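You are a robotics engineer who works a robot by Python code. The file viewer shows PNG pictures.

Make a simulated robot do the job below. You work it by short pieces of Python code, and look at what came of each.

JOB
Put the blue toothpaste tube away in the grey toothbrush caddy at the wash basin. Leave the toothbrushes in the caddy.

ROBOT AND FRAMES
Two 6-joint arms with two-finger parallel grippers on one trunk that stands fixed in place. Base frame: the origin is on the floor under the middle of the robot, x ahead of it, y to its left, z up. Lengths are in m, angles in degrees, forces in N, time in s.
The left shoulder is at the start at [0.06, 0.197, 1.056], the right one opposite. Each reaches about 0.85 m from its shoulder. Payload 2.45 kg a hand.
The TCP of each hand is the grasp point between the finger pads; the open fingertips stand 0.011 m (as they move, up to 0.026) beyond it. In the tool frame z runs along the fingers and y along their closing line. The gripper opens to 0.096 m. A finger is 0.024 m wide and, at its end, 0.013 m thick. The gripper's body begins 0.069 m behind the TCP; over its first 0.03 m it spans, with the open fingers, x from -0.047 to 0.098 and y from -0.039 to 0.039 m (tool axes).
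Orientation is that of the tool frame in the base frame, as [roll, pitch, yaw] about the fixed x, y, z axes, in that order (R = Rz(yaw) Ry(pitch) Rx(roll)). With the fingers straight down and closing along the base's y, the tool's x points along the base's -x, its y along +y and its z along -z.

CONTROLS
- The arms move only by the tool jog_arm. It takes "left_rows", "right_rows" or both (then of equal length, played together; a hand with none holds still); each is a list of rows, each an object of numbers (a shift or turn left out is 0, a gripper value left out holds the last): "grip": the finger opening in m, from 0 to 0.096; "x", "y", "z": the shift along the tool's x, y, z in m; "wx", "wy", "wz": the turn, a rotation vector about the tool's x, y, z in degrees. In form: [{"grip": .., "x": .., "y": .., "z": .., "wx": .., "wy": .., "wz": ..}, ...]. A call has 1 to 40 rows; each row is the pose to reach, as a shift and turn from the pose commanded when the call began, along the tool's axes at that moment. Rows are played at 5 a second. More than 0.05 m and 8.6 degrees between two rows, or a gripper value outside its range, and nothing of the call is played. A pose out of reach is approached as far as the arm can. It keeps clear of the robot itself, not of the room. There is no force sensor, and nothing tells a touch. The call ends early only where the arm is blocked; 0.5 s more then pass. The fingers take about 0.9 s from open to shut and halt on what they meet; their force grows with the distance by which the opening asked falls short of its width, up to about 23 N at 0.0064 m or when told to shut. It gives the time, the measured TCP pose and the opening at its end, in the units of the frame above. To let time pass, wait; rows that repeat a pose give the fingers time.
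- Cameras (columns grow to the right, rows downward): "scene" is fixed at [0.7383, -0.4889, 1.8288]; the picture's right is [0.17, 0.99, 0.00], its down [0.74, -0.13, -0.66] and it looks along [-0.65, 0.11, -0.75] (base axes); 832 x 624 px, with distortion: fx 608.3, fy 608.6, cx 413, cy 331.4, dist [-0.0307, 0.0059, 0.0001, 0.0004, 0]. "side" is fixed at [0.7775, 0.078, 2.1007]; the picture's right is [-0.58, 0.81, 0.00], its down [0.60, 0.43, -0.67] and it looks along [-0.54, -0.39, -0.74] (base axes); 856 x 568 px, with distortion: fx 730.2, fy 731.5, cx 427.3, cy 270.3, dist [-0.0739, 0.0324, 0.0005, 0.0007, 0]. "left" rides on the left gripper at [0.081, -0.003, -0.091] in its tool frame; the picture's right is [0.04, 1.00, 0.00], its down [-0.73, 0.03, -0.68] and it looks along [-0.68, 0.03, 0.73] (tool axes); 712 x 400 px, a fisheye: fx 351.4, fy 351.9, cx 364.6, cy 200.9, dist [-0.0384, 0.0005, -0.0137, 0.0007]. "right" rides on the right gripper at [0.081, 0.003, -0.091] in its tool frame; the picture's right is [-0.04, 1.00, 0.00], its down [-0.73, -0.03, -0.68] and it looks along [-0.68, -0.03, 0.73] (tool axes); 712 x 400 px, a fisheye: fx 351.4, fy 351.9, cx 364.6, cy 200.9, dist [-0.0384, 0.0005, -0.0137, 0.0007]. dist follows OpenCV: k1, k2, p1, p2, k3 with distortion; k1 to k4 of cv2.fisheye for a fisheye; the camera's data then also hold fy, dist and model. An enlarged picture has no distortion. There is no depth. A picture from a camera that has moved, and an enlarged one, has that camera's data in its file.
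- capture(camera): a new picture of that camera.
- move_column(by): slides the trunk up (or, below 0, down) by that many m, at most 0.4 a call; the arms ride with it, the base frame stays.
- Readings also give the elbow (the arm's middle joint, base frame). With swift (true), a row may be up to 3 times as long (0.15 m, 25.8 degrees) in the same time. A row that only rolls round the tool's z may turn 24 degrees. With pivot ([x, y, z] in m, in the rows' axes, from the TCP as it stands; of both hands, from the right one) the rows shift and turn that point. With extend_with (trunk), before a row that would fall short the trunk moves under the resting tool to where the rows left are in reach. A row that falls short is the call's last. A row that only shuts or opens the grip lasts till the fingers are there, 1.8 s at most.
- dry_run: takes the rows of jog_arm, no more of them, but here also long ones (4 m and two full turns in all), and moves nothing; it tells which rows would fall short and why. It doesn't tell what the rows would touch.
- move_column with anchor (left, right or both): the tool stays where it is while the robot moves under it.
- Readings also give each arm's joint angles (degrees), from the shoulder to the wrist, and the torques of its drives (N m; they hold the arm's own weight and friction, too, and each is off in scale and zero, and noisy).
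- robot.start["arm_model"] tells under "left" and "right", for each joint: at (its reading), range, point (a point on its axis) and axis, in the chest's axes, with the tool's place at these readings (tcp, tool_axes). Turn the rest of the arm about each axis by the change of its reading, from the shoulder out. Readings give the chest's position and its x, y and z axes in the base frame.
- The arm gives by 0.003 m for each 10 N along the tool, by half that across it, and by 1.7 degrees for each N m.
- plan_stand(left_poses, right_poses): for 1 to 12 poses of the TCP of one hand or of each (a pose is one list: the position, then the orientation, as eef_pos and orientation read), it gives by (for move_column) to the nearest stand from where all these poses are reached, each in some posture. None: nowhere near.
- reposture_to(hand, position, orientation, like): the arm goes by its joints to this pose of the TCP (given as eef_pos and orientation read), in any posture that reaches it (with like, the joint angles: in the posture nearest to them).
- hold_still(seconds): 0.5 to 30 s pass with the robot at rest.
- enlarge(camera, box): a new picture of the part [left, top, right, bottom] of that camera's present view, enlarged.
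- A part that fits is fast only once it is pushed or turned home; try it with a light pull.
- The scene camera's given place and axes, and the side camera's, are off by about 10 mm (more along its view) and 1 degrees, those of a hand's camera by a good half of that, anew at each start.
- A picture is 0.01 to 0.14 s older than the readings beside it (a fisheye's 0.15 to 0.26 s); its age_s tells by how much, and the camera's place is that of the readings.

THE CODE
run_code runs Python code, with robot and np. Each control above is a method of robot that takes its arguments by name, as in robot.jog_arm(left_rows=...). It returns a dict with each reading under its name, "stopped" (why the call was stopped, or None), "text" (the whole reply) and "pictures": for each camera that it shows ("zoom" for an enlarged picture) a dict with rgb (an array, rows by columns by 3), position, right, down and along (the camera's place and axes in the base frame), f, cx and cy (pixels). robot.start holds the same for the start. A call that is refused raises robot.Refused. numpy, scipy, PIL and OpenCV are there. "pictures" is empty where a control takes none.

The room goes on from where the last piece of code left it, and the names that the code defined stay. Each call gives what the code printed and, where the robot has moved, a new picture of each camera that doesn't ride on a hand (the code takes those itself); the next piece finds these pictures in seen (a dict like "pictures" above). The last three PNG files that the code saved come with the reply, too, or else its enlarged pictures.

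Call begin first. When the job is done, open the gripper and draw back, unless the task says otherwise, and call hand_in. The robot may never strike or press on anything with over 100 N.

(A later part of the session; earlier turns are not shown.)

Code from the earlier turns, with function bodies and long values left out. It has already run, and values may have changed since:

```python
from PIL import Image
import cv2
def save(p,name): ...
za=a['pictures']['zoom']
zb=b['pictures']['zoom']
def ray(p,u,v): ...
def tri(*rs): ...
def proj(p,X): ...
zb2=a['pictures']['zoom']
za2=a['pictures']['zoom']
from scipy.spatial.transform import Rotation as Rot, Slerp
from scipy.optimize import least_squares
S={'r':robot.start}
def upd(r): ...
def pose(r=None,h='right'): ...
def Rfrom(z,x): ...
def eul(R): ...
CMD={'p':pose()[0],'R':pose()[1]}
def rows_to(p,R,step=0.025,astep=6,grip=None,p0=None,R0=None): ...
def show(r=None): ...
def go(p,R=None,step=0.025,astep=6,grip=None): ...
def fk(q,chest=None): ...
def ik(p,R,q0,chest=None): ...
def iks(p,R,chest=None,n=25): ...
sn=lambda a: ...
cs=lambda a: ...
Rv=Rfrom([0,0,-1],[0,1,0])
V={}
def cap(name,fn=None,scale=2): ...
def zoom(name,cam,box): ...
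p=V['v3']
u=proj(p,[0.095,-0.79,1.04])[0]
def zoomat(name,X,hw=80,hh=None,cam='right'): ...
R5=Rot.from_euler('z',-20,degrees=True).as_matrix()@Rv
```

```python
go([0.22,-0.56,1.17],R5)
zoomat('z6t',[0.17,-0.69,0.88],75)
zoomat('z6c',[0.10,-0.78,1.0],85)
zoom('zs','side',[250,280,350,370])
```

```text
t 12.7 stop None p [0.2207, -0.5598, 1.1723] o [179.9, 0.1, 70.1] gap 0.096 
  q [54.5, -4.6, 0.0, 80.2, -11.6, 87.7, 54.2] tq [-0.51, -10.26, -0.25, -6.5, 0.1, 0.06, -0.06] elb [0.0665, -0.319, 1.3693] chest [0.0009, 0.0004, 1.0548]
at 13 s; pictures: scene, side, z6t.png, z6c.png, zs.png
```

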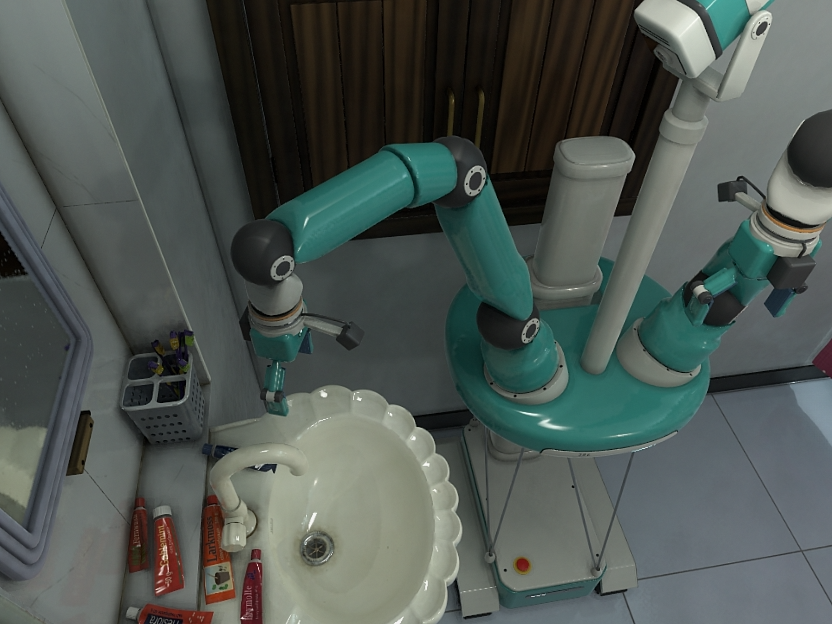

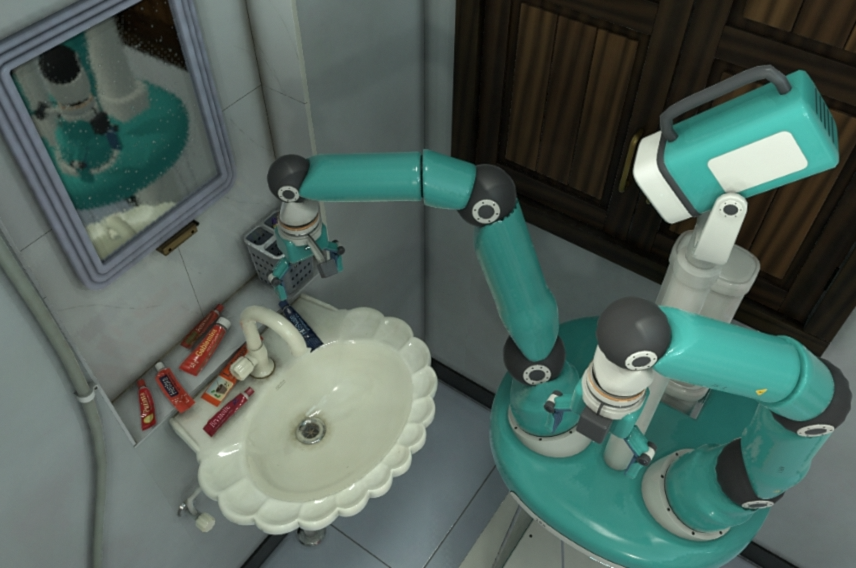

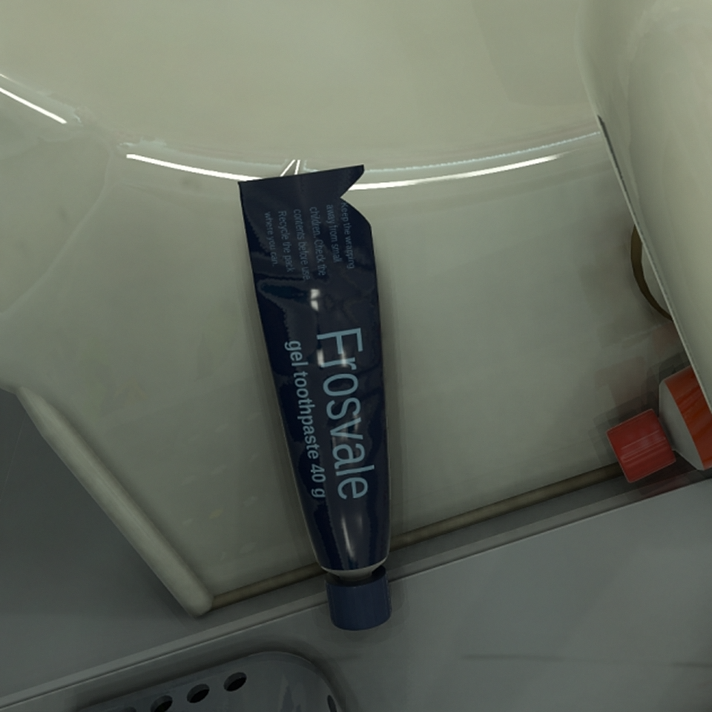

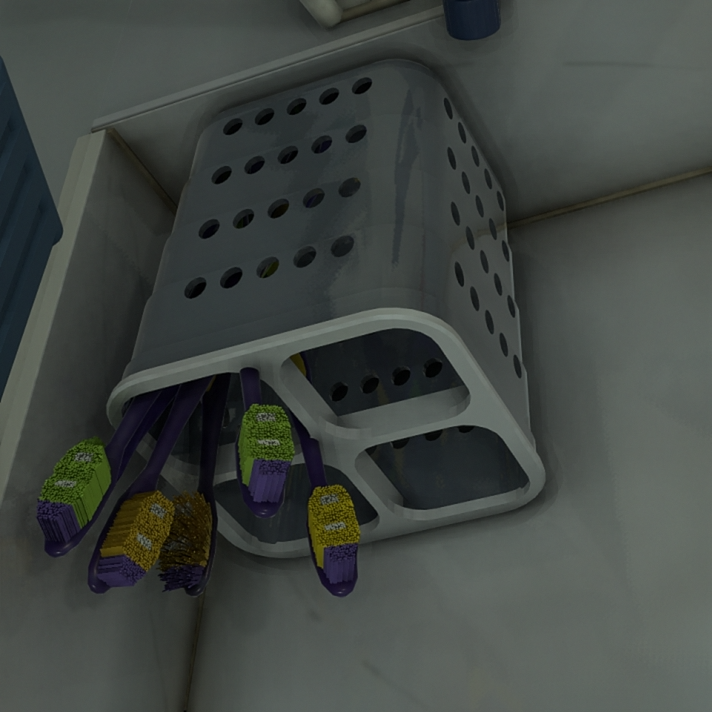

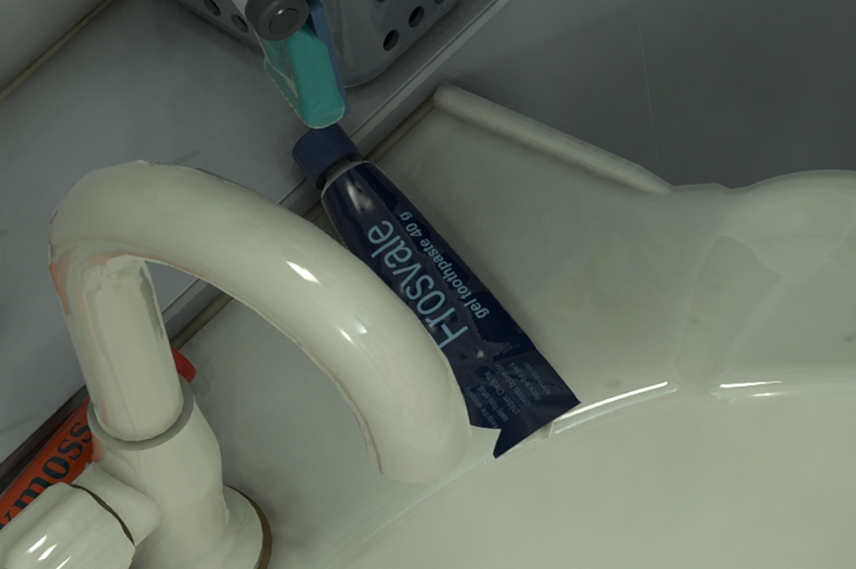

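```python
V['za']=za;V['zb']=zb;V['za2']=za2;V['zb2']=zb2
CAM={'za':'scene','za2':'scene','zb':'side','zb2':'side','zs':'side'}
OBS={
'h1a':{'z3c':(390,131),'z4c':(353,229.5),'z5c':(338,270),'z6c':(342.5,246),'zb2':(487.5,384)},
'h1e':{'z3c':(179,139),'z4c':(149,236),'z5c':(177,326),'z6c':(195,288),'zb2':(582,299),'za2':(537.5,265)},
'h4a':{'z3c':(401,19),'z4c':(355,60),'z5c':(382,131),'z6c':(362,86),'zb2':(508,519),'z2t':(91,664),'z4t':(84,663),'z6t':(235,682)},
'h4e':{'z3c':(224,26),'z4c':(181,65),'z5c':(243,183),'z6c':(233,126),'zb2':(598,436)},
's1a':{'z5c':(474,308),'z6c':(459,274),'zb2':(382,400),'za2':(442,459)},
's1e':{'z5c':(549,433),'z6c':(517,366),'zb2':(278,340),'za2':(286,478)},
's4a':{'z5c':(480,160),'z6c':(448,108),'zb2':(423,534),'za2':(504,569)},
'tailL':{'z2t':(297,124),'z4t':(296,153),'z6t':(238,182),'zs':(581,403),'za':(567,425)},
'tailR':{'z2t':(438,154),'z4t':(417,183),'z6t':(364,165),'zs':(494,459),'za':(561,450)},
'notch':{'z2t':(401,181),'z4t':(384,207),'z6t':(341,198),'zs':(501,429)},
'Ftop':{'z2t':(368,326),'z4t':(348,345),'z6t':(361,328)},
'Fbot':{'z2t':(322,321),'z4t':(308,339),'z6t':(317,333),'zs':(467,328)},
'g':{'z2t':(264,491),'z4t':(248,497),'z6t':(319,492),'zs':(405,218)},
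'capc':{'z2t':(260,620),'z4t':(236,620),'z6t':(359,604),'z5c':(501,40),'zs':(326,155),'za':(385,387)},
'ledgeC':{'z5c':(95,198),'z6c':(92,128),'zb2':(716,381),'za2':(616,292)},
}
def corr(p,name,x):
    c=CAM.get(name,'right');d={'right':x[0:6],'scene':x[6:12],'side':x[12:18]}[c]
    Rc=np.stack([p['right'],p['down'],p['along']],1);q=dict(p)
    q['position']=np.array(p['position'])+Rc@d[:3]
    R2=Rc@Rot.from_rotvec(d[3:],degrees=True).as_matrix()
    q['right'],q['down'],q['along']=R2.T
    return q
def BA(extra=None):
    names=list(OBS);vs=sorted({v for n in names for v in OBS[n] if v not in CAM})
    X0=np.concatenate([tri(*[ray(V[v],*uv) for v,uv in OBS[n].items()])[0] for n in names])
    def f(x):
        P={v:corr(V[v],v,x) for v in set(v for n in names for v in OBS[n])}
        res=[x[0:3]/0.004,x[3:6]/0.5,x[6:9]/0.01,x[9:12]/0.8,x[12:15]/0.01,x[15:18]/0.8]
        for i,n in enumerate(names):
            X=x[18+3*i:21+3*i]
            for v,uv in OBS[n].items():
                s=2.5 if v not in CAM else 1.5
                if V[v].get('model')=='fisheye': s=0.8
                res.append((proj(P[v],X)[0]-uv)/s)
        if extra: res.append(extra(x))
        return np.concatenate(res)
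    s=least_squares(f,np.r_[np.zeros(18),X0],loss='soft_l1',x_scale='jac')
    C=np.linalg.inv(s.jac.T@s.jac);sd=np.sqrt(np.diag(C))
    x=s.x;print('cal',x[:18].reshape(3,6),'\nsd',sd[:6])
    PT={}
    for i,n in enumerate(names):
        X=x[18+3*i:21+3*i];PT[n]=X
        print(n,X,sd[18+3*i:21+3*i],{v:round(float(np.linalg.norm(proj(corr(V[v],v,x),X)[0]-uv)),1) for v,uv in OBS[n].items()})
    return x[:18],PT
CAL,PT=BA()
```

```text
cal [[-0.0011 -0.0052 -0.0043 -0.874   0.1222  1.4411]
 [-0.0024 -0.011  -0.0039 -0.7431  0.3084  0.0055]
 [-0.0044  0.0009  0.01   -0.0861  0.3646  2.0866]] 
sd [0.0024 0.0046 0.005  0.3284 0.2626 0.21  ]
h1a [ 0.0991 -0.7539  0.9846] [0.0017 0.0018 0.007 ] {'z3c': 14.5, 'z4c': 3.9, 'z5c': 2.2, 'z6c': 1.4, 'zb2': 0.3}
h1e [ 0.0473 -0.7522  0.9851] [0.0018 0.0019 0.0071] {'z3c': 14.4, 'z4c': 5.2, 'z5c': 2.3, 'z6c': 1.0, 'zb2': 0.4, 'za2': 0.6}
h4a [ 0.1    -0.7591  0.9061] [0.0016 0.0016 0.0072] {'z3c': 12.7, 'z4c': 5.8, 'z5c': 1.9, 'z6c': 0.3, 'zb2': 0.7, 'z2t': 1.7, 'z4t': 5.8, 'z6t': 0.8}
h4e [ 0.0477 -0.7588  0.9043] [0.002  0.0021 0.0075] {'z3c': 12.3, 'z4c': 6.6, 'z5c': 2.9, 'z6c': 0.1, 'zb2': 1.0}
s1a [ 0.1275 -0.7792  0.9869] [0.0018 0.002  0.0072] {'z5c': 0.5, 'z6c': 0.5, 'zb2': 0.3, 'za2': 0.3}
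s1e [ 0.1266 -0.8309  0.9878] [0.0017 0.0021 0.0073] {'z5c': 1.0, 'z6c': 0.1, 'zb2': 0.7, 'za2': 0.9}
s4a [ 0.1242 -0.78    0.908 ] [0.0018 0.0019 0.0074] {'z5c': 1.0, 'z6c': 0.5, 'zb2': 0.4, 'za2': 0.3}
tailL [ 0.1639 -0.6292  0.8669] [0.0018 0.0015 0.0071] {'z2t': 1.6, 'z4t': 6.7, 'z6t': 0.9, 'zs': 1.3, 'za': 18.9}
tailR [ 0.1966 -0.6382  0.8674] [0.0019 0.0015 0.0071] {'z2t': 1.5, 'z4t': 5.8, 'z6t': 1.1, 'zs': 1.0, 'za': 1.3}
notch [ 0.1877 -0.6427  0.8702] [0.0018 0.0015 0.0071] {'z2t': 2.3, 'z4t': 5.5, 'z6t': 1.7, 'zs': 0.5}
Ftop [ 0.1792 -0.676   0.8786] [0.0018 0.0019 0.0074] {'z2t': 1.0, 'z4t': 5.3, 'z6t': 1.6}
Fbot [ 0.1677 -0.6718  0.8814] [0.0018 0.0015 0.0071] {'z2t': 2.3, 'z4t': 3.9, 'z6t': 1.6, 'zs': 0.6}
g [ 0.1507 -0.711   0.8953] [0.0017 0.0016 0.0072] {'z2t': 4.2, 'z4t': 3.8, 'z6t': 0.8, 'zs': 0.5}
capc [ 0.1474 -0.7478  0.9015] [0.0016 0.0016 0.0073] {'z2t': 9.0, 'z4t': 2.2, 'z6t': 5.5, 'z5c': 1.1, 'zs': 2.3, 'za': 0.4}
ledgeC [-0.0105 -0.7498  0.889 ] [0.0025 0.0024 0.0078] {'z5c': 0.5, 'z6c': 0.5, 'zb2': 0.8, 'za2': 0.8}
at 13 s; pictures: none, as the robot has not moved
```

```python
for n in ['v2','z2t','v3','z3c','z4c','z4t','z5c','z6t','z6c']:
    p=V[n];t,R=p['tcp'];print(n,p['position'],R.T@(p['position']-t),R.T@p['along'],R.T@p['right'],p['f'],p['cx'],p['cy'],p['age_s'])
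show(upd(robot.hold_still(seconds=1.5)))
p=zoomat('z6c2',[0.10,-0.78,1.0],85);print(p['position'],p['along'],p['cx'],p['cy'],V['z6c']['along'])
g=lambda p:cv2.cvtColor(np.asarray(p['rgb']).astype(np.uint8),cv2.COLOR_RGB2GRAY).astype(np.float32)
print(cv2.phaseCorrelate(g(V['z6c']),g(p)))
```

```text
v2 [ 0.1632 -0.4987  1.192 ] [ 0.0809  0.0042 -0.0921] [-0.6805 -0.0257  0.7323] [-0.0388  0.9992 -0.001 ] 351.4 364.6 200.9 0.194
z2t [ 0.1632 -0.4987  1.192 ] [ 0.0809  0.0042 -0.0921] [-0.6805 -0.0257  0.7323] [-0.0388  0.9992 -0.001 ] 1426.7 284.2 673.6 0.194
v3 [ 0.1228 -0.6107  1.2833] [ 0.0824  0.0041 -0.0917] [-0.6785 -0.027   0.7341] [-0.0396  0.9991  0.0001] 351.4 364.6 200.9 0.176
z3c [ 0.1228 -0.6107  1.2833] [ 0.0824  0.0041 -0.0917] [-0.6785 -0.027   0.7341] [-0.0396  0.9991  0.0001] 1295.6 462.4 517.4 0.176
z4c [ 0.1135 -0.519   1.2428] [ 0.0812  0.0036 -0.0906] [-0.6775 -0.0282  0.7349] [-0.0423  0.9991 -0.0006] 1384.6 371.7 251.7 0.181
z4t [ 0.1135 -0.519   1.2428] [ 0.0812  0.0036 -0.0906] [-0.6775 -0.0282  0.7349] [-0.0423  0.9991 -0.0006] 1346.0 99.7 849.6 0.181
z5c [ 0.2505 -0.5824  1.2829] [ 0.083   0.0026 -0.0928] [-0.6793 -0.0279  0.7334] [-0.0399  0.9992  0.001 ] 1340.3 619.7 425.7 0.18
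z6t [ 0.2525 -0.4853  1.2621] [ 0.0807  0.0047 -0.0899] [-0.6802 -0.0261  0.7326] [-0.0396  0.9992 -0.0011] 1512.0 358.9 732.8 0.174
z6c [ 0.2525 -0.4853  1.2621] [ 0.0807  0.0047 -0.0899] [-0.6802 -0.0261  0.7326] [-0.0396  0.9992 -0.0011] 1343.8 472.3 131.7 0.174
t 14.2 stop None p [0.2199, -0.5619, 1.1708] o [179.9, 0.0, 70.1] gap 0.096 
  q [54.6, -4.6, 0.0, 80.1, -11.4, 87.9, 54.0] tq [-1.02, -10.76, -0.16, -6.15, 0.02, -0.02, -0.02] elb [0.0665, -0.319, 1.3693] chest [0.0009, 0.0005, 1.0548]
[ 0.2508 -0.4837  1.2627] [-0.2579 -0.6294 -0.733 ] 459.5 127.6 [-0.2553 -0.6323 -0.7315]
((-11.074163401730232, 1.103752004641251), 0.7496995431994214)
at 14 s; pictures: scene, side, z6c2.png
```

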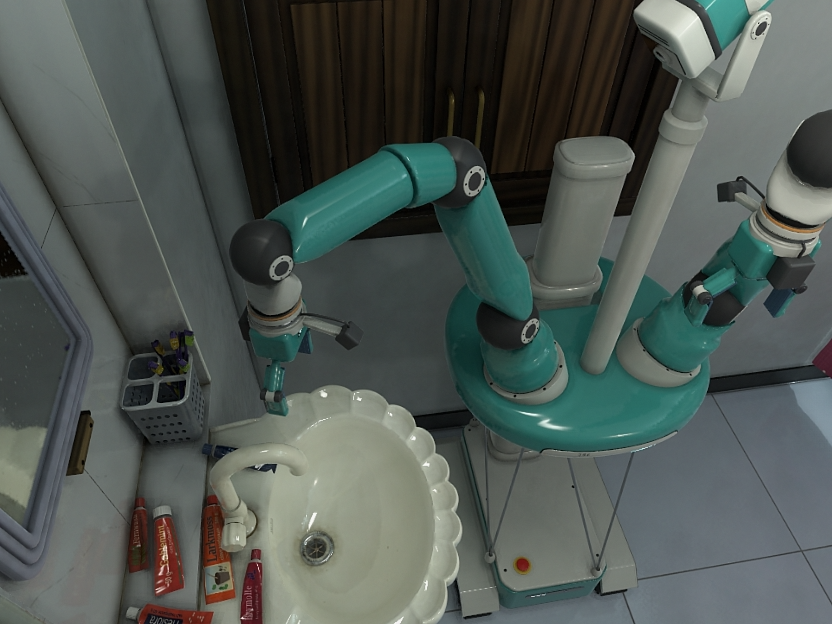

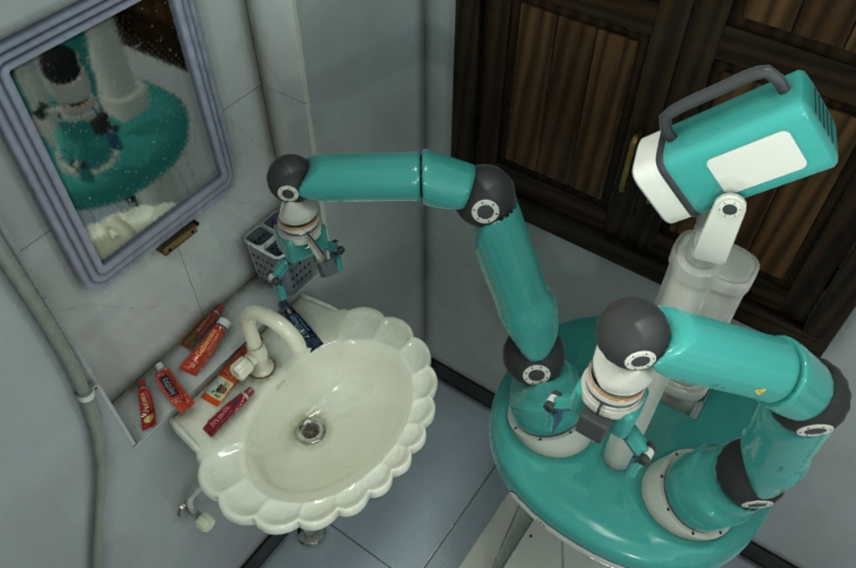

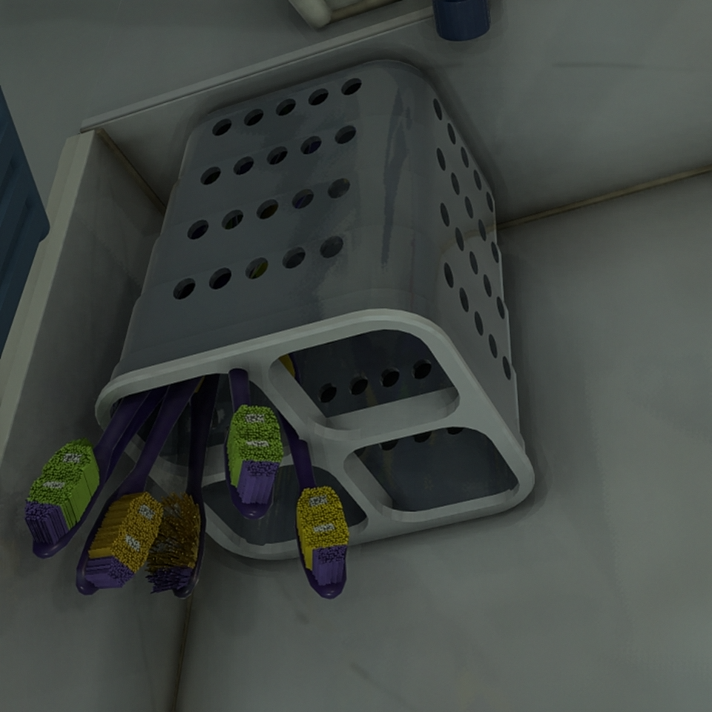

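```python
zoom('fL','right',[140,160,300,320]);zoom('fR','right',[460,155,620,315])
```

```text
at 14 s; pictures: fL.png, fR.png
```

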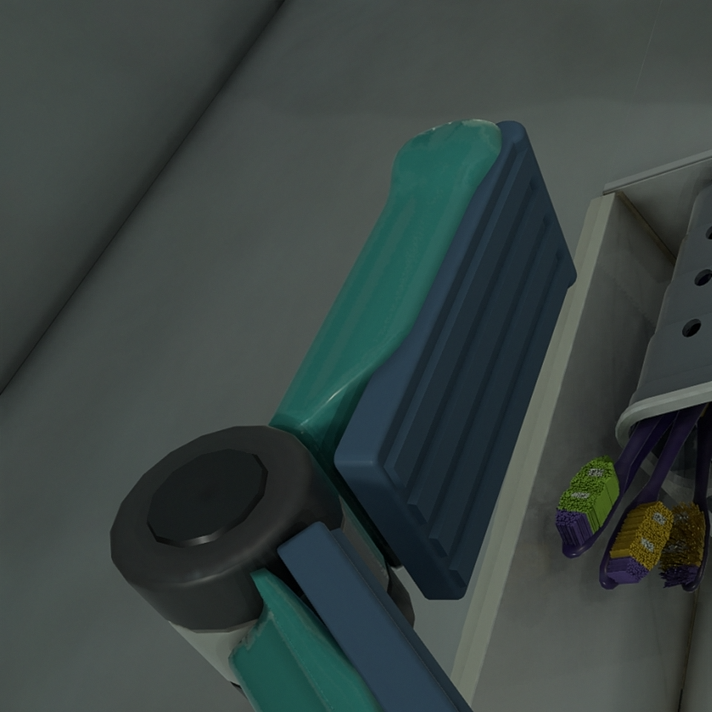

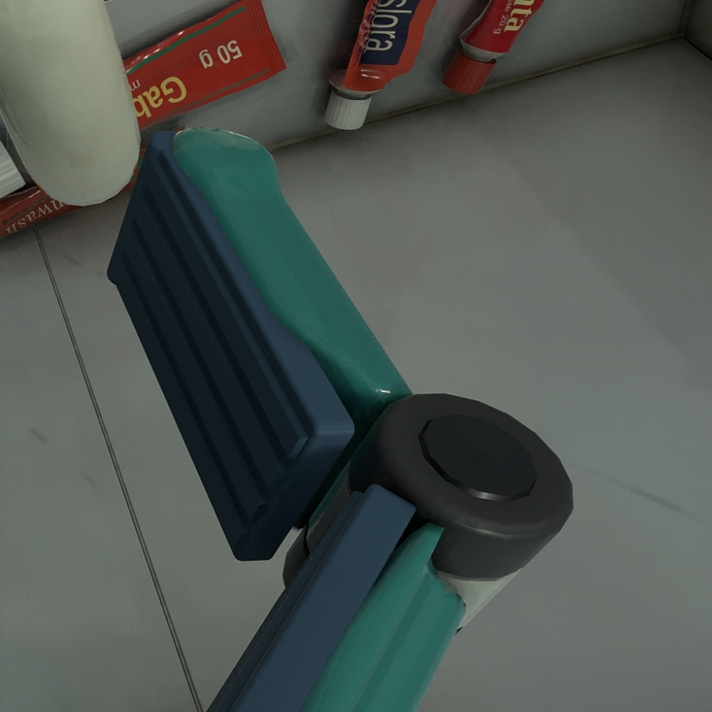

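```python
al=np.array([-0.679,-0.0272,0.7336]);al/=np.linalg.norm(al);rt=np.array([-0.040,0.9992,0]);rt-=al*(rt@al);rt/=np.linalg.norm(rt)
MOUNT={'position':np.array([0.0812,0.0033,-0.0911]),'right':rt,'down':np.cross(al,rt),'along':al}
def intool(p):
    q=dict(p);q.update(MOUNT);return q
FING={'tt':((522,124),(153,133)),'tb':((577,279),(107,275)),'rb':((464,598),(236,559)),'rt':((378,466),(316,431)),'kn':((207,494),(478,455)),'p1':((322,522),(373,485)),'p2':((278,550),(416,510))}
GRP={'z2t':'v2','z3c':'v3','z4c':'v4','z4t':'v4','z5c':'v5','z6t':'v6','z6c':'v6'}
def pert(p,d):
    q=dict(p);R=Rot.from_rotvec(d[3:],degrees=True).as_matrix()
    q['position']=np.array(p['position'])+d[:3]
    for k in ['right','down','along']: q[k]=R@np.array(p[k])
    return q
def BA(verbose=True):
    names=list(OBS);vs=sorted({v for n in names for v in OBS[n]});gs=sorted({GRP.get(v,v) for v in vs if v not in CAM})
    X0=np.concatenate([tri(*[ray(V[v],*uv) for v,uv in OBS[n].items()])[0] for n in names])
    F0=[]
    for k,(l,r) in FING.items():
        o,d=ray(intool(V['fL']),*l);F0.append(o+d*(-0.048-o[1])/d[1])
    F0=np.array(F0).ravel()
    n1=18+len(X0);n2=n1+6*len(gs)
    def views(x):
        P={}
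        for v in vs:
            p=V[v]
            if v not in CAM:
                j=n1+6*gs.index(GRP.get(v,v));p=pert(p,x[j:j+6])
            P[v]=corr(p,v,x)
        return P
    def f(x):
        P=views(x)
        res=[x[0:3]/0.0035,x[3:6]/0.45,x[6:9]/0.008,x[9:12]/0.8,x[12:15]/0.008,x[15:18]/0.8]
        res.append((x[n1:n2].reshape(-1,6)/[.001,.001,.001,.13,.13,.13]).ravel())
        for i,n in enumerate(names):
            X=x[18+3*i:21+3*i]
            for v,uv in OBS[n].items():
                s=1.2
                if n=='capc': s=4
                if V[v].get('model')=='fisheye': s=0.7
                res.append((proj(P[v],X)[0]-uv)/s)
        L=corr(intool(V['fL']),'fL',x);Rr=corr(intool(V['fR']),'fR',x);F=x[n2:].reshape(-1,3)
        for i,(k,(l,r)) in enumerate(FING.items()):
            res.append((proj(L,F[i])[0]-l)/2);res.append((proj(Rr,F[i]*[1,-1,1])[0]-r)/2)
        res.append((F[:4,1]+0.0485)/0.0007)
        res.append([(F[0,0]+F[1,0])/0.001,(F[2,0]+F[3,0])/0.001,(F[0,2]-F[1,2])/0.001,(F[2,2]-F[3,2])/0.001,(F[0,2]+F[1,2]-0.021)/0.003])
        return np.concatenate(res)
    s=least_squares(f,np.r_[np.zeros(18),X0,np.zeros(6*len(gs)),F0],loss='soft_l1',x_scale='jac')
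    C=np.linalg.inv(s.jac.T@s.jac);sd=np.sqrt(np.diag(C))
    x=s.x;print('cost',s.cost,'cal',x[:18].reshape(3,6),'\nsd',sd[:6]);P=views(x)
    print('view',gs,x[n1:n2].reshape(-1,6));print('F',x[n2:].reshape(-1,3))
    PT={}
    for i,n in enumerate(names):
        X=x[18+3*i:21+3*i];PT[n]=X
        print(n,X,sd[18+3*i:21+3*i],{v:round(float(np.linalg.norm(proj(P[v],X)[0]-uv)),1) for v,uv in OBS[n].items()})
    return x[:18],PT,P
OBS['tailL'].pop('za')
CAL,PT,PV=BA()
```

```text
cost 20.94066804087092 cal [[-0.0052 -0.0101 -0.0008 -0.317   0.1502  0.0829]
 [ 0.0041 -0.0036 -0.0038 -0.1347  0.0759 -0.8662]
 [-0.0025 -0.001   0.0037 -0.0742  0.5384  0.6728]] 
sd [0.0005 0.0012 0.0015 0.2998 0.2051 0.0775]
view ['v2', 'v3', 'v4', 'v5', 'v6'] [[-0.0003  0.0007 -0.0008  0.1205  0.0258 -0.0078]
 [-0.      0.0006 -0.0004  0.0835  0.0122 -0.0168]
 [ 0.0004 -0.0005  0.0009 -0.1414 -0.0416  0.0363]
 [ 0.0005 -0.0014 -0.0004 -0.0615 -0.0312  0.0393]
 [-0.0006  0.0002  0.0009 -0.0544  0.0477 -0.0444]]
F [[ 0.0119 -0.0479  0.0103]
 [-0.0125 -0.048   0.0103]
 [-0.011  -0.049  -0.0319]
 [ 0.0115 -0.0489 -0.0321]
 [ 0.0118 -0.0615 -0.0347]
 [ 0.0141 -0.0497 -0.0389]
 [ 0.0126 -0.0532 -0.0403]]
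h1a [ 0.0957 -0.7515  0.9764] [0.0011 0.002  0.0028] {'z3c': 0.1, 'z4c': 0.1, 'z5c': 0.7, 'z6c': 0.3, 'zb2': 0.5}
h1e [ 0.0431 -0.7514  0.9765] [0.0012 0.0021 0.0029] {'z3c': 0.4, 'z4c': 0.2, 'z5c': 0.7, 'z6c': 0.2, 'zb2': 0.3, 'za2': 0.3}
h4a [ 0.0956 -0.756   0.8964] [0.0012 0.0022 0.0032] {'z3c': 0.3, 'z4c': 0.4, 'z5c': 0.1, 'z6c': 0.2, 'zb2': 0.7, 'z2t': 0.3, 'z4t': 0.5, 'z6t': 0.5}
h4e [ 0.0429 -0.7564  0.8955] [0.0014 0.0023 0.0034] {'z3c': 0.1, 'z4c': 0.3, 'z5c': 0.5, 'z6c': 0.2, 'zb2': 1.0}
s1a [ 0.1241 -0.778   0.9762] [0.0012 0.0022 0.0029] {'z5c': 0.2, 'z6c': 0.0, 'zb2': 0.5, 'za2': 0.1}
s1e [ 0.1239 -0.8303  0.9765] [0.0013 0.0023 0.003 ] {'z5c': 0.4, 'z6c': 0.5, 'zb2': 0.4, 'za2': 0.3}
s4a [ 0.1195 -0.7783  0.8957] [0.0013 0.0023 0.0034] {'z5c': 0.8, 'z6c': 0.4, 'zb2': 0.5, 'za2': 0.8}
tailL [ 0.157  -0.6237  0.858 ] [0.0009 0.0019 0.0032] {'z2t': 0.2, 'z4t': 0.1, 'z6t': 0.2, 'zs': 0.6}
tailR [ 0.19   -0.633   0.8562] [0.001  0.0019 0.0031] {'z2t': 0.4, 'z4t': 0.4, 'z6t': 0.3, 'zs': 0.7, 'za': 0.1}
notch [ 0.1812 -0.6376  0.8595] [0.001  0.0019 0.0031] {'z2t': 0.2, 'z4t': 0.3, 'z6t': 0.6, 'zs': 0.6}
Ftop [ 0.1733 -0.6713  0.8676] [0.001  0.002  0.0033] {'z2t': 0.9, 'z4t': 0.6, 'z6t': 0.9}
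Fbot [ 0.1616 -0.6675  0.8708] [0.001  0.0019 0.0031] {'z2t': 0.0, 'z4t': 1.0, 'z6t': 2.6, 'zs': 0.4}
g [ 0.1455 -0.7073  0.8851] [0.0011 0.002  0.0032] {'z2t': 1.1, 'z4t': 0.6, 'z6t': 0.6, 'zs': 1.2}
capc [ 0.1428 -0.7447  0.8918] [0.0013 0.0026 0.0039] {'z2t': 3.0, 'z4t': 1.5, 'z6t': 2.0, 'z5c': 2.7, 'zs': 5.2, 'za': 1.4}
ledgeC [-0.0175 -0.7498  0.8783] [0.0022 0.0026 0.004 ] {'z5c': 0.7, 'z6c': 0.2, 'zb2': 0.8, 'za2': 0.4}
at 14 s; pictures: none, as the robot has not moved
```

```python
def rect(p,z,x0=0.0,x1=0.16,y0=-0.88,y1=-0.72,res=0.00025):
    xs=np.arange(x0,x1,res);ys=np.arange(y1,y0,-res);X,Y=np.meshgrid(xs,ys)
    uv=proj(p,np.stack([X.ravel(),Y.ravel(),np.full(X.size,z)],1)).reshape(*X.shape,2).astype(np.float32)
    return cv2.remap(np.asarray(p['rgb']).astype(np.uint8),uv[...,0],uv[...,1],cv2.INTER_LINEAR)
def grid(im,x0,y1,res,step=0.01):
    im=im.copy();H,W=im.shape[:2]
    for i in range(0,W,int(round(step/res))):
        im[:,i]=(im[:,i]*0.6+np.array([255,255,0])*0.4).astype(np.uint8);cv2.putText(im,'%d'%round((x0+i*res)*100),(i+2,12),0,0.4,(255,255,0))
    for j in range(0,H,int(round(step/res))):
        im[j]=(im[j]*0.6+np.array([255,255,0])*0.4).astype(np.uint8);cv2.putText(im,'%d'%round((y1-j*res)*100),(2,j-2),0,0.4,(255,255,0))
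    return im
for z in np.arange(1.012,1.036,0.002):
    ims=[cv2.GaussianBlur(cv2.cvtColor(rect(PV[v],z,0.085,0.135,-0.85,-0.74,0.0005),cv2.COLOR_RGB2GRAY).astype(float),(0,0),1) for v in ['z3c','z4c','z5c','z6c','zb2','za2']]
    C=np.corrcoef([i.ravel() for i in ims]);print(round(z,3),C[np.triu_indices(6,1)].mean().round(3))
```

```text
1.012 0.911
1.014 0.858
1.016 0.777
1.018 0.694
1.02 0.605
1.022 0.522
1.024 0.441
1.026 0.38
1.028 0.331
1.03 0.289
1.032 0.266
1.034 0.247
1.036 0.234
at 14 s; pictures: none, as the robot has not moved
```

```python
best=[]
for z in np.arange(1.004,1.016,0.001):
    ims=[cv2.GaussianBlur(cv2.cvtColor(rect(PV[v],z,0.085,0.135,-0.85,-0.74,0.0005),cv2.COLOR_RGB2GRAY).astype(float),(0,0),1) for v in ['z3c','z4c','z5c','z6c','zb2','za2']]
    C=np.corrcoef([i.ravel() for i in ims]);best.append((C[np.triu_indices(6,1)].mean(),z))
print(max(best));ZT=max(best)[1]
ims=[np.clip(rect(PV[v],ZT).astype(float)*1.6,0,255).astype(np.uint8) for v in ['z3c','z5c','zb2','za2']]
Image.fromarray(np.vstack([np.hstack([grid(i,0,-0.72,0.00025) for i in ims[:2]]),np.hstack([grid(i,0,-0.72,0.00025) for i in ims[2:]])])).save('r.png')
for n,o in {'green tip':{'z3c':(296,346),'z4c':(273,522),'z5c':(220,524),'z6c':(264,512),'zb2':(486,186),'za2':(462,186)},'yellow tip':{'z3c':(320,514),'z4c':(291,638),'z5c':(320,640),'z6c':(341,592),'zb2':(388,134),'za2':(318,204)},'green bristle low':{'z3c':(305,250),'z4c':(285,405),'z5c':(226,428),'z6c':(266,416),'zb2':(510,243),'za2':(500,240)},'yel bristle low':{'z3c':(325,410),'z4c':(295,520),'z5c':(316,540),'z6c':(332,497),'zb2':(424,195),'za2':(372,248)}}.items():
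    print(n,*tri(*[ray(PV[v],*uv) for v,uv in o.items()]))
```

```text
(np.float64(0.9107189858876534), np.float64(1.0119999999999991))
green tip [ 0.0798 -0.7504  1.0669] [0.0008624490602293003, 0.00020436705205224422, 0.0004752892132444362, 0.0005426699761642503, 0.0006200251013412322, 0.0007446019423817703]
yellow tip [ 0.0796 -0.7968  1.0667] [0.00034248550387227475, 0.0002736006650953211, 0.0005637782563173814, 0.00017131357180651536, 0.00020851544898126804, 0.0004269673813395543]
green bristle low [ 0.0804 -0.7446  1.0404] [0.0009262898987930043, 0.001071819480716486, 0.0009370561677991095, 0.0004699801560397568, 0.0017369364967512217, 0.0014245214806321673]
yel bristle low [ 0.0799 -0.7863  1.0417] [0.0008794108510291981, 0.000891363112503571, 0.0004665869636082217, 0.000135455454382639, 0.0014639851766708894, 0.0007022441245305141]
at 14 s; pictures: r.png
```

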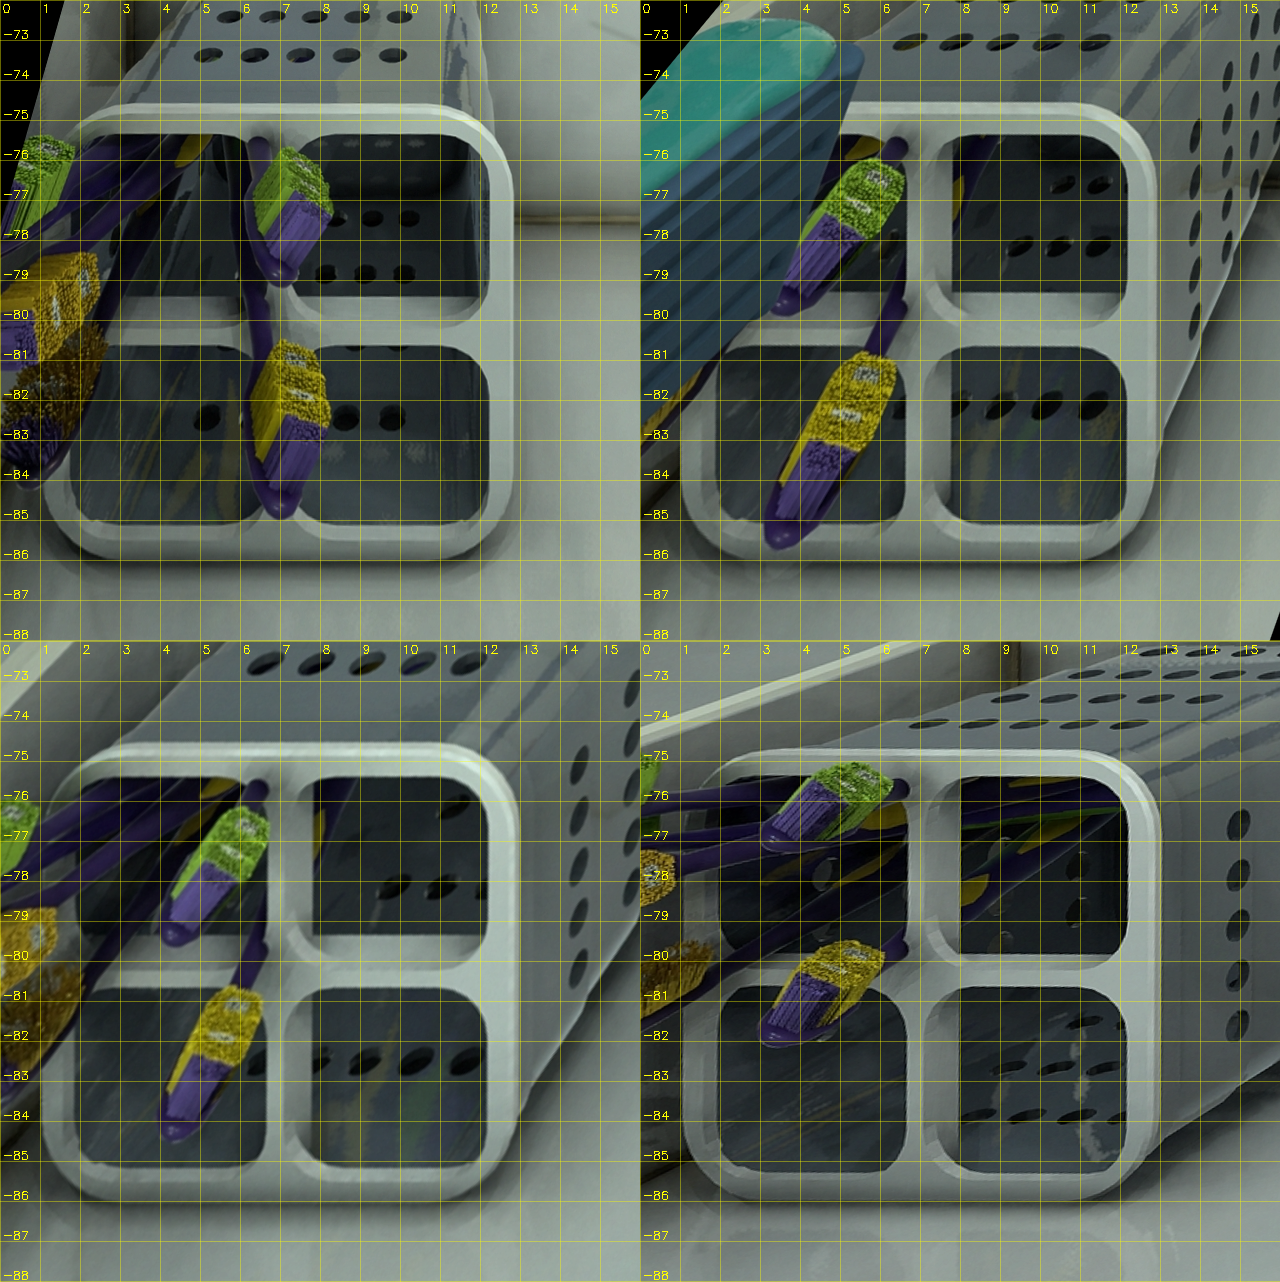

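```python
def C_(v): return PV[v] if v in PV else corr(V[v],v,CAL)
def T(o):
    rs=[]
    for v,uv in o.items():
        if V[v].get('model')=='fisheye': uv=((uv[0]+.5)/2-.5,(uv[1]+.5)/2-.5)
        rs.append(ray(C_(v),*uv))
    X,e=tri(*rs);return X,np.round(np.array(e)*1000,1)
for n,o in {
'spout tip':{'zs':(420,462),'za':(625,443),'v2':(1080,168),'v1':(890,130)},
'ring':{'zs':(138,412),'za':(448,528),'v2':(997,345),'v1':(874,272)},
'base':{'zs':(212,545),'za':(478,578),'v2':(954,256),'v1':(851,215)},
'knob':{'zb':(303,487),'v2':(1062,308),'v3':(1095,55)},
'drain':{'v1':(832,18),'v2':(910,12)},
'deck back corner':{'z2t':(76,570),'z4t':(63,588),'z6t':(213,606),'zs':(432,109),'z5c':(367,72)},
'orange cap':{'z2t':(600,540),'z4t':(540,549),'z6t':(642,446)},
'mirror clip':{'v1':(843,716),'za':(80,327),'zb':(176,133)},
'mirror clip2':{'v1':(941,707),'za':(57,424),'zb':(115,182)},
'rim notch1':{'v1':(465,66),'v2':(461,55),'za':(655,242)},
'rim notch0':{'v1':(530,165),'v2':(545,182),'za':(551,288),'zs':(738,186)},
'logo a':{'z4t':(672,190),'zb':(413,520),'za':(552,569)},
}.items(): print(n,*T(o))
def onplane(v,uv,ax,val):
    if V[v].get('model')=='fisheye': uv=((uv[0]+.5)/2-.5,(uv[1]+.5)/2-.5)
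    o,d=ray(C_(v),*uv);return o+d*(val-o[ax])/d[ax]
print('mirror',[onplane('v3',uv,1,-0.862) for uv in [(720,730),(745,670),(800,648),(1000,630),(718,790)]])
print('bowl edge',[onplane('v1',uv,2,0.856) for uv in [(550,25),(575,60),(610,88),(720,148),(800,160),(900,160)]])
zoom('zf','scene',[190,420,330,560])
zoom('zf2','side',[215,280,335,400]);CAM['zf']='scene';CAM['zf2']='side'
```

```text
spout tip [ 0.267  -0.5742  0.9919] [0.9 1.  2.1 2.2]
ring [ 0.2773 -0.6892  0.9378] [1.1 0.6 3.2 3.5]
base [ 0.2736 -0.6857  0.8637] [4.6 3.2 3.7 2.4]
knob [ 0.3233 -0.6858  0.9145] [0.9 1.7 1.7]
drain [ 0.2744 -0.5786  0.7262] [1.5 1.5]
deck back corner [ 0.0883 -0.751   0.8598] [0.9 0.9 0.7 2.7 1.1]
orange cap [ 0.2368 -0.735   0.8747] [0.4 0.4 0.2]
mirror clip [ 0.2452 -0.8287  1.147 ] [0.7 0.6 0.3]
mirror clip2 [ 0.3016 -0.8292  1.1465] [1.1 0.5 1.6]
rim notch1 [ 0.0252 -0.5619  0.8568] [0.9 1.1 1.4]
rim notch0 [ 0.058  -0.6379  0.8609] [0.5 0.8 0.7 1.3]
logo a [ 0.2659 -0.6432  0.8356] [1.  1.1 0.8]
mirror [array([ 0.1051, -0.862 ,  1.1834]), array([ 0.115 , -0.862 ,  1.1572]), array([ 0.1375, -0.862 ,  1.148 ]), array([ 0.2238, -0.862 ,  1.1474]), array([ 0.1043, -0.862 ,  1.2085])]
bowl edge [array([ 0.0844, -0.5437,  0.856 ]), array([ 0.0974, -0.5695,  0.856 ]), array([ 0.1175, -0.5912,  0.856 ]), array([ 0.1847, -0.6386,  0.856 ]), array([ 0.2369, -0.6488,  0.856 ]), array([ 0.3045, -0.6483,  0.856 ])]
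at 14 s; pictures: zf.png, zf2.png
```

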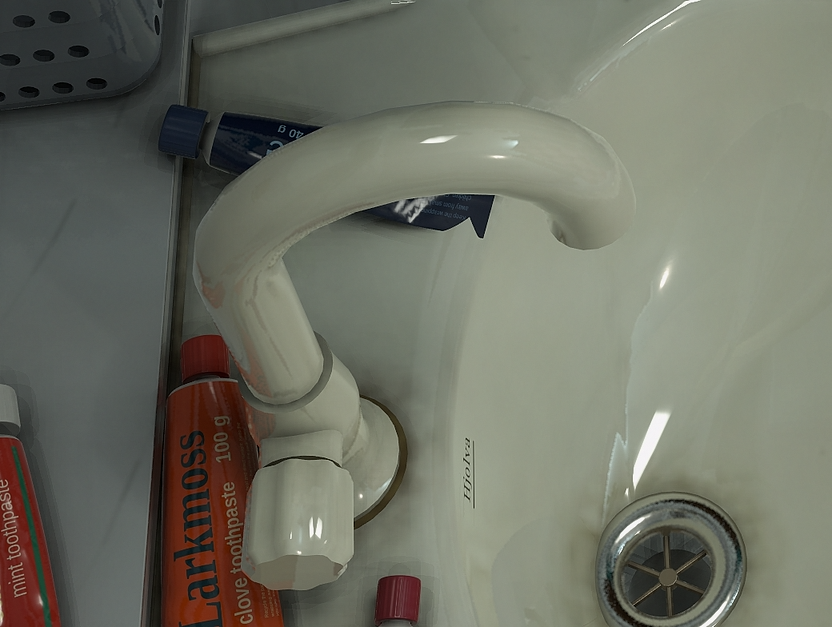

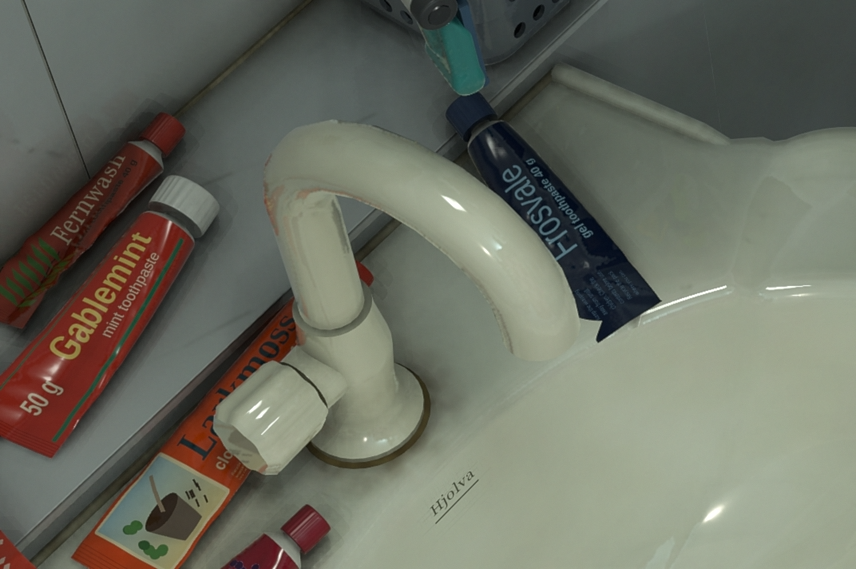

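```python
for v,pts in [('zf',[(590,220),(575,175),(500,148),(400,155),(300,185),(240,230),(245,290),(285,370)]),('zf2',[(542,330),(520,270),(470,215),(400,170),(335,150),(300,175),(315,250),(332,310)])]:
    print(v,np.array([onplane(v,uv,0,0.272) for uv in pts]))
# tube frame
tailC=(PT['tailL']+PT['tailR'])/2;ax=PT['capc']-tailC;print('len to cap centre',np.linalg.norm(ax));ax/=np.linalg.norm(ax)
wd=PT['tailR']-PT['tailL'];print('tail w',np.linalg.norm(wd),wd@ax);wd-=ax*(wd@ax);wd/=np.linalg.norm(wd);nr=np.cross(ax,wd)
print(tailC,ax,wd,nr)
def tube_uv(v,uv):
    o,d=ray(C_(v),*uv);X=o+d*((tailC-o)@nr)/(d@nr);return np.array([(X-tailC)@ax,(X-tailC)@wd])
for v,pts in [('z2t',[(288,170),(277,225),(266,275),(250,370),(240,470),(231,565),(420,221),(405,280),(380,350),(345,460),(308,580),(226,635),(291,645),(257,650)]),('z6t',[(244,225),(258,300),(278,385),(298,480),(320,565),(371,226),(380,290),(386,400),(390,480),(386,565),(360,630)])]:
    print(v,np.array([tube_uv(v,uv) for uv in pts]))
for n in ['Ftop','Fbot','g','notch']: X=PT[n]-tailC;print(n,np.array([X@ax,X@wd,X@nr]))
# deck height from the ring round the tap's base
print([onplane('zf2',uv,2,0.853) for uv in [(431,405),(410,445),(365,467),(325,462)]],[onplane('zf',uv,2,0.853) for uv in [(408,450),(390,410),(392,495)]],[onplane('z2t',uv,2,0.853) for uv in [(657,375),(680,310),(680,425)]])
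```

```text
zf [[ 0.272  -0.5747  1.0046]
 [ 0.272  -0.5757  1.0356]
 [ 0.272  -0.5966  1.0589]
 [ 0.272  -0.6278  1.0629]
 [ 0.272  -0.6615  1.0528]
 [ 0.272  -0.6856  1.0297]
 [ 0.272  -0.6929  0.9897]
 [ 0.272  -0.6925  0.9285]]
zf2 [[ 0.272  -0.5648  1.0145]
 [ 0.272  -0.5697  1.0493]
 [ 0.272  -0.5917  1.0671]
 [ 0.272  -0.6272  1.0688]
 [ 0.272  -0.6647  1.0542]
 [ 0.272  -0.6926  1.0183]
 [ 0.272  -0.6977  0.9649]
 [ 0.272  -0.6984  0.9225]]
len to cap centre 0.12525294255758215
tail w 0.03427923164278995 8.151211755234895e-05
[ 0.1735 -0.6284  0.8571] [-0.2446 -0.9291  0.2775] [ 0.9617 -0.2689 -0.0525] [0.1234 0.254  0.9593]
z2t [[ 0.0103 -0.017 ]
 [ 0.0231 -0.017 ]
 [ 0.035  -0.0172]
 [ 0.0587 -0.0164]
 [ 0.0848 -0.0137]
 [ 0.1114 -0.0109]
 [ 0.0156  0.0169]
 [ 0.0299  0.0168]
 [ 0.0479  0.0148]
 [ 0.0776  0.0127]
 [ 0.1124  0.0105]
 [ 0.1321 -0.0082]
 [ 0.1324  0.0101]
 [ 0.1353  0.0011]]
z6t [[ 0.0112 -0.0173]
 [ 0.0315 -0.0167]
 [ 0.0558 -0.0147]
 [ 0.0844 -0.0131]
 [ 0.1117 -0.0103]
 [ 0.0159  0.017 ]
 [ 0.0332  0.0174]
 [ 0.0642  0.0155]
 [ 0.088   0.0138]
 [ 0.1144  0.0095]
 [ 0.1345 -0.001 ]]
Ftop [ 0.0429  0.0108 -0.0009]
Fbot [ 0.043  -0.0016  0.0017]
g [ 0.088  -0.0072  0.0034]
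notch [0.0074 0.0097 0.001 ]
[array([ 0.2547, -0.6729,  0.853 ]), array([ 0.2752, -0.666 ,  0.853 ]), array([ 0.2946, -0.6741,  0.853 ]), array([ 0.3026, -0.6901,  0.853 ])] [array([ 0.2731, -0.6629,  0.853 ]), array([ 0.2559, -0.6697,  0.853 ]), array([ 0.29  , -0.6687,  0.853 ])] [array([ 0.251 , -0.6972,  0.853 ]), array([ 0.2543, -0.6781,  0.853 ]), array([ 0.2596, -0.7134,  0.853 ])]
at 14 s; pictures: none, as the robot has not moved
```

```python
hd=np.array([ax[0],ax[1],0]);hd/=np.linalg.norm(hd);up=np.array([0,0,1.])
def Rgrasp(a,camlow=True):
    z=hd*sn(a)-up*cs(a);return Rfrom(z,-up if camlow else up)
def Rins(phi,b,camup=True):
    h=np.array([-sn(phi),-cs(phi),0]);return Rfrom(h*cs(b)-up*sn(b),up if camup else -up)
for dz in [0.05,0,-0.12,-0.25]:
    ch=np.array([0.0009,0.0005,1.0548+dz]);print('dz',dz)
    for a in [45]:
        print(' grasp',a,[q.round(0) for q in iks([0.168,-0.648,0.88],Rgrasp(a),ch,10)])
        print(' lift',a,[q.round(0) for q in iks([0.15,-0.62,1.08],Rgrasp(a),ch,10)])
    for phi in [30,50]:
        print(' ins',phi,[q.round(0) for q in iks([0.115,-0.77,1.05],Rins(phi,25),ch,10)])
```

```text
dz 0.05
 grasp 45 [array([  64.,   28.,    0.,  127., -131.,   46.,  165.]), array([ 64.,  28.,   0., 127.,  49., -46., -15.])]
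 lift 45 [array([ 58.,  -8.,   0., 130., -89.,  38., 116.]), array([ 58.,  -8.,   0., 130.,  91., -38., -64.])]
 ins 30 [array([  67.,   19.,    0.,  106., -109.,   54.,  -42.])]
 ins 50 [array([ 63.,  27.,   0.,  89., -87.,  69., -50.])]
dz 0
 grasp 45 [array([  63.,   19.,    0.,  129., -123.,   42.,  156.]), array([ 63.,  19.,   0., 129.,  57., -42., -24.])]
 lift 45 [array([ 56., -14.,   0., 125., -75.,  42., 100.]), array([ 56., -14.,   0., 125., 105., -42., -80.])]
 ins 30 [array([  66.,   13.,    0.,  105., -102.,   52.,  -51.])]
 ins 50 [array([ 62.,  22.,   0.,  87., -84.,  71., -57.])]
dz -0.12
 grasp 45 [array([ 59.,   0.,   0., 126., -94.,  38., 122.]), array([ 59.,   0.,   0., 126.,  86., -38., -58.])]
 lift 45 [array([ 50., -20.,   0., 108., -57.,  58.,  74.]), array([  50.,  -20.,    0.,  108.,  123.,  -58., -106.])]
 ins 30 [array([ 63.,   3.,   0.,  94., -86.,  54., -76.]), array([ 63.,   3.,   0.,  94.,  94., -54., 104.])]
 ins 50 [array([ 59.,  15.,   0.,  76., -78.,  76., -77.]), array([-121.,  -84.,    0.,   76.,  -75.,  -99.,   23.])]
dz -0.25
 grasp 45 [array([ 54., -12.,   0., 112., -65.,  47.,  86.]), array([ 54., -12.,   0., 112., 115., -48., -94.])]
 lift 45 [array([ 40., -17.,   0.,  79., -54.,  80.,  57.]), array([  40.,  -17.,    0.,   79.,  126.,  -80., -123.])]
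 ins 30 [array([  59.,    1.,    0.,   72.,  -72.,   62., -104.]), array([ 59.,   1.,   0.,  72., 108., -62.,  76.])]
 ins 50 [array([  55.,   16.,    0.,   48.,  -75.,   86., -102.]), array([-125.,  -60.,    0.,   48.,  -78.,  -99.,   27.])]
at 14 s; pictures: none, as the robot has not moved
```

```python
def boxpts(x,y,z,s=0.003):
    g=[np.linspace(a,b,max(2,int(abs(b-a)/s)+1)) for a,b in (x,y,z)]
    P=np.stack(np.meshgrid(*g,indexing='ij'),-1);m=np.ones(P.shape[:3],bool);m[1:-1,1:-1,1:-1]=False
    return P[m]
def hand(gap,adv=0.013):
    P={}
    f=boxpts((-.012,.012),(gap/2,gap/2+.013),(-.032+adv,.011+adv))
    k=boxpts((-.014,.014),(gap/2,gap/2+.024),(-.069,-.025+adv))
    P['fing']=np.vstack([f,k,f*[1,-1,1],k*[1,-1,1]])
    P['body']=boxpts((-.047,.045),(-.042,.042),(-.16,-.069),0.008)
    P['cam']=boxpts((.045,.11),(-.025,.028),(-.125,-.072),0.008)
    P['wrist']=boxpts((-.04,.04),(-.04,.04),(-.265,-.16),0.01)
    return P
def segd(P,a,b):
    a=np.array(a);b=np.array(b);t=np.clip((P-a)@(b-a)/((b-a)@(b-a)),0,1);return np.linalg.norm(P-a-t[:,None]*(b-a),axis=1)
TAP=[(0.277,-0.692,0.86),(0.275,-0.694,0.94),(0.272,-0.695,1.0),(0.272,-0.686,1.03),(0.272,-0.662,1.054),(0.272,-0.627,1.066),(0.270,-0.594,1.062),(0.268,-0.573,1.04),(0.267,-0.572,0.995)]
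def boxd(P,lo,hi):
    q=np.maximum(np.array(lo)-P,P-np.array(hi));return np.linalg.norm(np.maximum(q,0),axis=1)+np.minimum(q.max(1),0)
def rr(P,c,h,r):
    q=np.abs(P[:,:2]-c)-(h-r);return np.linalg.norm(np.maximum(q,0),axis=1)+np.minimum(q.max(1),0)-r
def caddy_d(P):
    d2=np.maximum(rr(P,[0.0695,-0.8035],0.0585,0.02),-rr(P,[0.097,-0.7778],0.024,0.011));dz=P[:,2]-1.012
    return np.where((d2>0)&(dz>0),np.hypot(d2,dz),np.maximum(d2,dz))
def env(P):
    return {'tap':min(segd(P,a,b).min() for a,b in zip(TAP,TAP[1:]))-0.015,
    'caddy':caddy_d(P).min(),
    'green':min(segd(P,(0.076,-0.747,1.040),(0.081,-0.746,1.062)).min()-0.008,segd(P,(0.065,-0.757,1.012),(0.075,-0.752,1.04)).min()-0.003),
    'yellow':min(segd(P,(0.076,-0.789,1.041),(0.081,-0.793,1.062)).min()-0.008,segd(P,(0.065,-0.797,1.012),(0.075,-0.797,1.04)).min()-0.003),
    'brushes':boxd(P,(-0.01,-0.81,1.01),(0.04,-0.735,1.075)).min(),
    'wall':min(P[:,1].min()+0.862,boxd(P,(-1,-1,0),(-0.015,-0.745,2)).min()),
    'mirror':boxd(P,(0.10,-0.9,1.135),(0.5,-0.82,2)).min()}
def clear(p,R,gap=0.048,extra=None):
    H=hand(gap);out={}
    if extra is not None:H['tube']=extra
    for k,P in H.items():
        for n,d in env(P@R.T+p).items():
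            if n not in out or d<out[n][0]: out[n]=(round(float(d),4),k)
    return out
def check(path,gap=0.048,extra=None,n=6):
    q=np.array(S['r']['right_joint angles']);p0,R0=CMD['p'],CMD['R']
    for p,R in path:
        p=np.array(p);w=Rot.from_matrix(R0.T@R).as_rotvec();worst={};emax=0
        for t in np.linspace(0,1,n+1)[1:]:
            pp=p0+(p-p0)*t;RR=R0@Rot.from_rotvec(w*t).as_matrix();q,e=ik(pp,RR,q);emax=max(e,emax)
            for k,v in clear(pp,RR,gap,extra).items():
                if k not in worst or v<worst[k]:worst[k]=v
        J=fk(q)[2];print(p,q.round(0),'err %.1f'%emax,'elbow',J[3].round(2),'wrist',J[5].round(2),{k:v for k,v in worst.items() if v[0]<0.06})
        p0,R0=p,R
Rg=Rgrasp(45);adv=0.013
corner=tailC+hd*0.030;corner[2]=0.857
pg=corner-Rg@np.array([0.012,0,0.011+adv]);print(pg)
path=[([0.15,-0.60,1.16],Rv),([0.15,-0.64,1.10],Rg),([0.16,-0.63,1.0],Rg),(pg+[0,0,0.05],Rg),(pg,Rg)]
check(path)
```

```text
[ 0.168  -0.6492  0.8825]
[ 0.15 -0.6   1.16] [71. -3.  0. 79. -6. 86. 18.] err 0.0 elbow [ 0.07 -0.33  1.37] wrist [ 0.15 -0.6   1.38] {}
[ 0.15 -0.64  1.1 ] [ 58. -13.   0. 119. -70.  42.  92.] err 0.0 elbow [ 0.04 -0.28  1.38] wrist [ 0.19 -0.49  1.26] {}
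[ 0.16 -0.63  1.  ] [ 59.  -2.   0. 130. -96.  38. 124.] err 0.0 elbow [ 0.07 -0.33  1.37] wrist [ 0.2  -0.48  1.16] {'tap': (0.0323, 'body')}
[ 0.168  -0.6492  0.9325] [  61.   10.    0.  128. -112.   39.  142.] err 0.0 elbow [ 0.1  -0.38  1.33] wrist [ 0.21 -0.5   1.09] {'tap': (0.0193, 'body')}
[ 0.168  -0.6492  0.8825] [  63.   18.    0.  129. -122.   42.  155.] err 0.0 elbow [ 0.12 -0.42  1.3 ] wrist [ 0.21 -0.5   1.04] {'tap': (0.0191, 'body')}
at 14 s; pictures: none, as the robot has not moved
```

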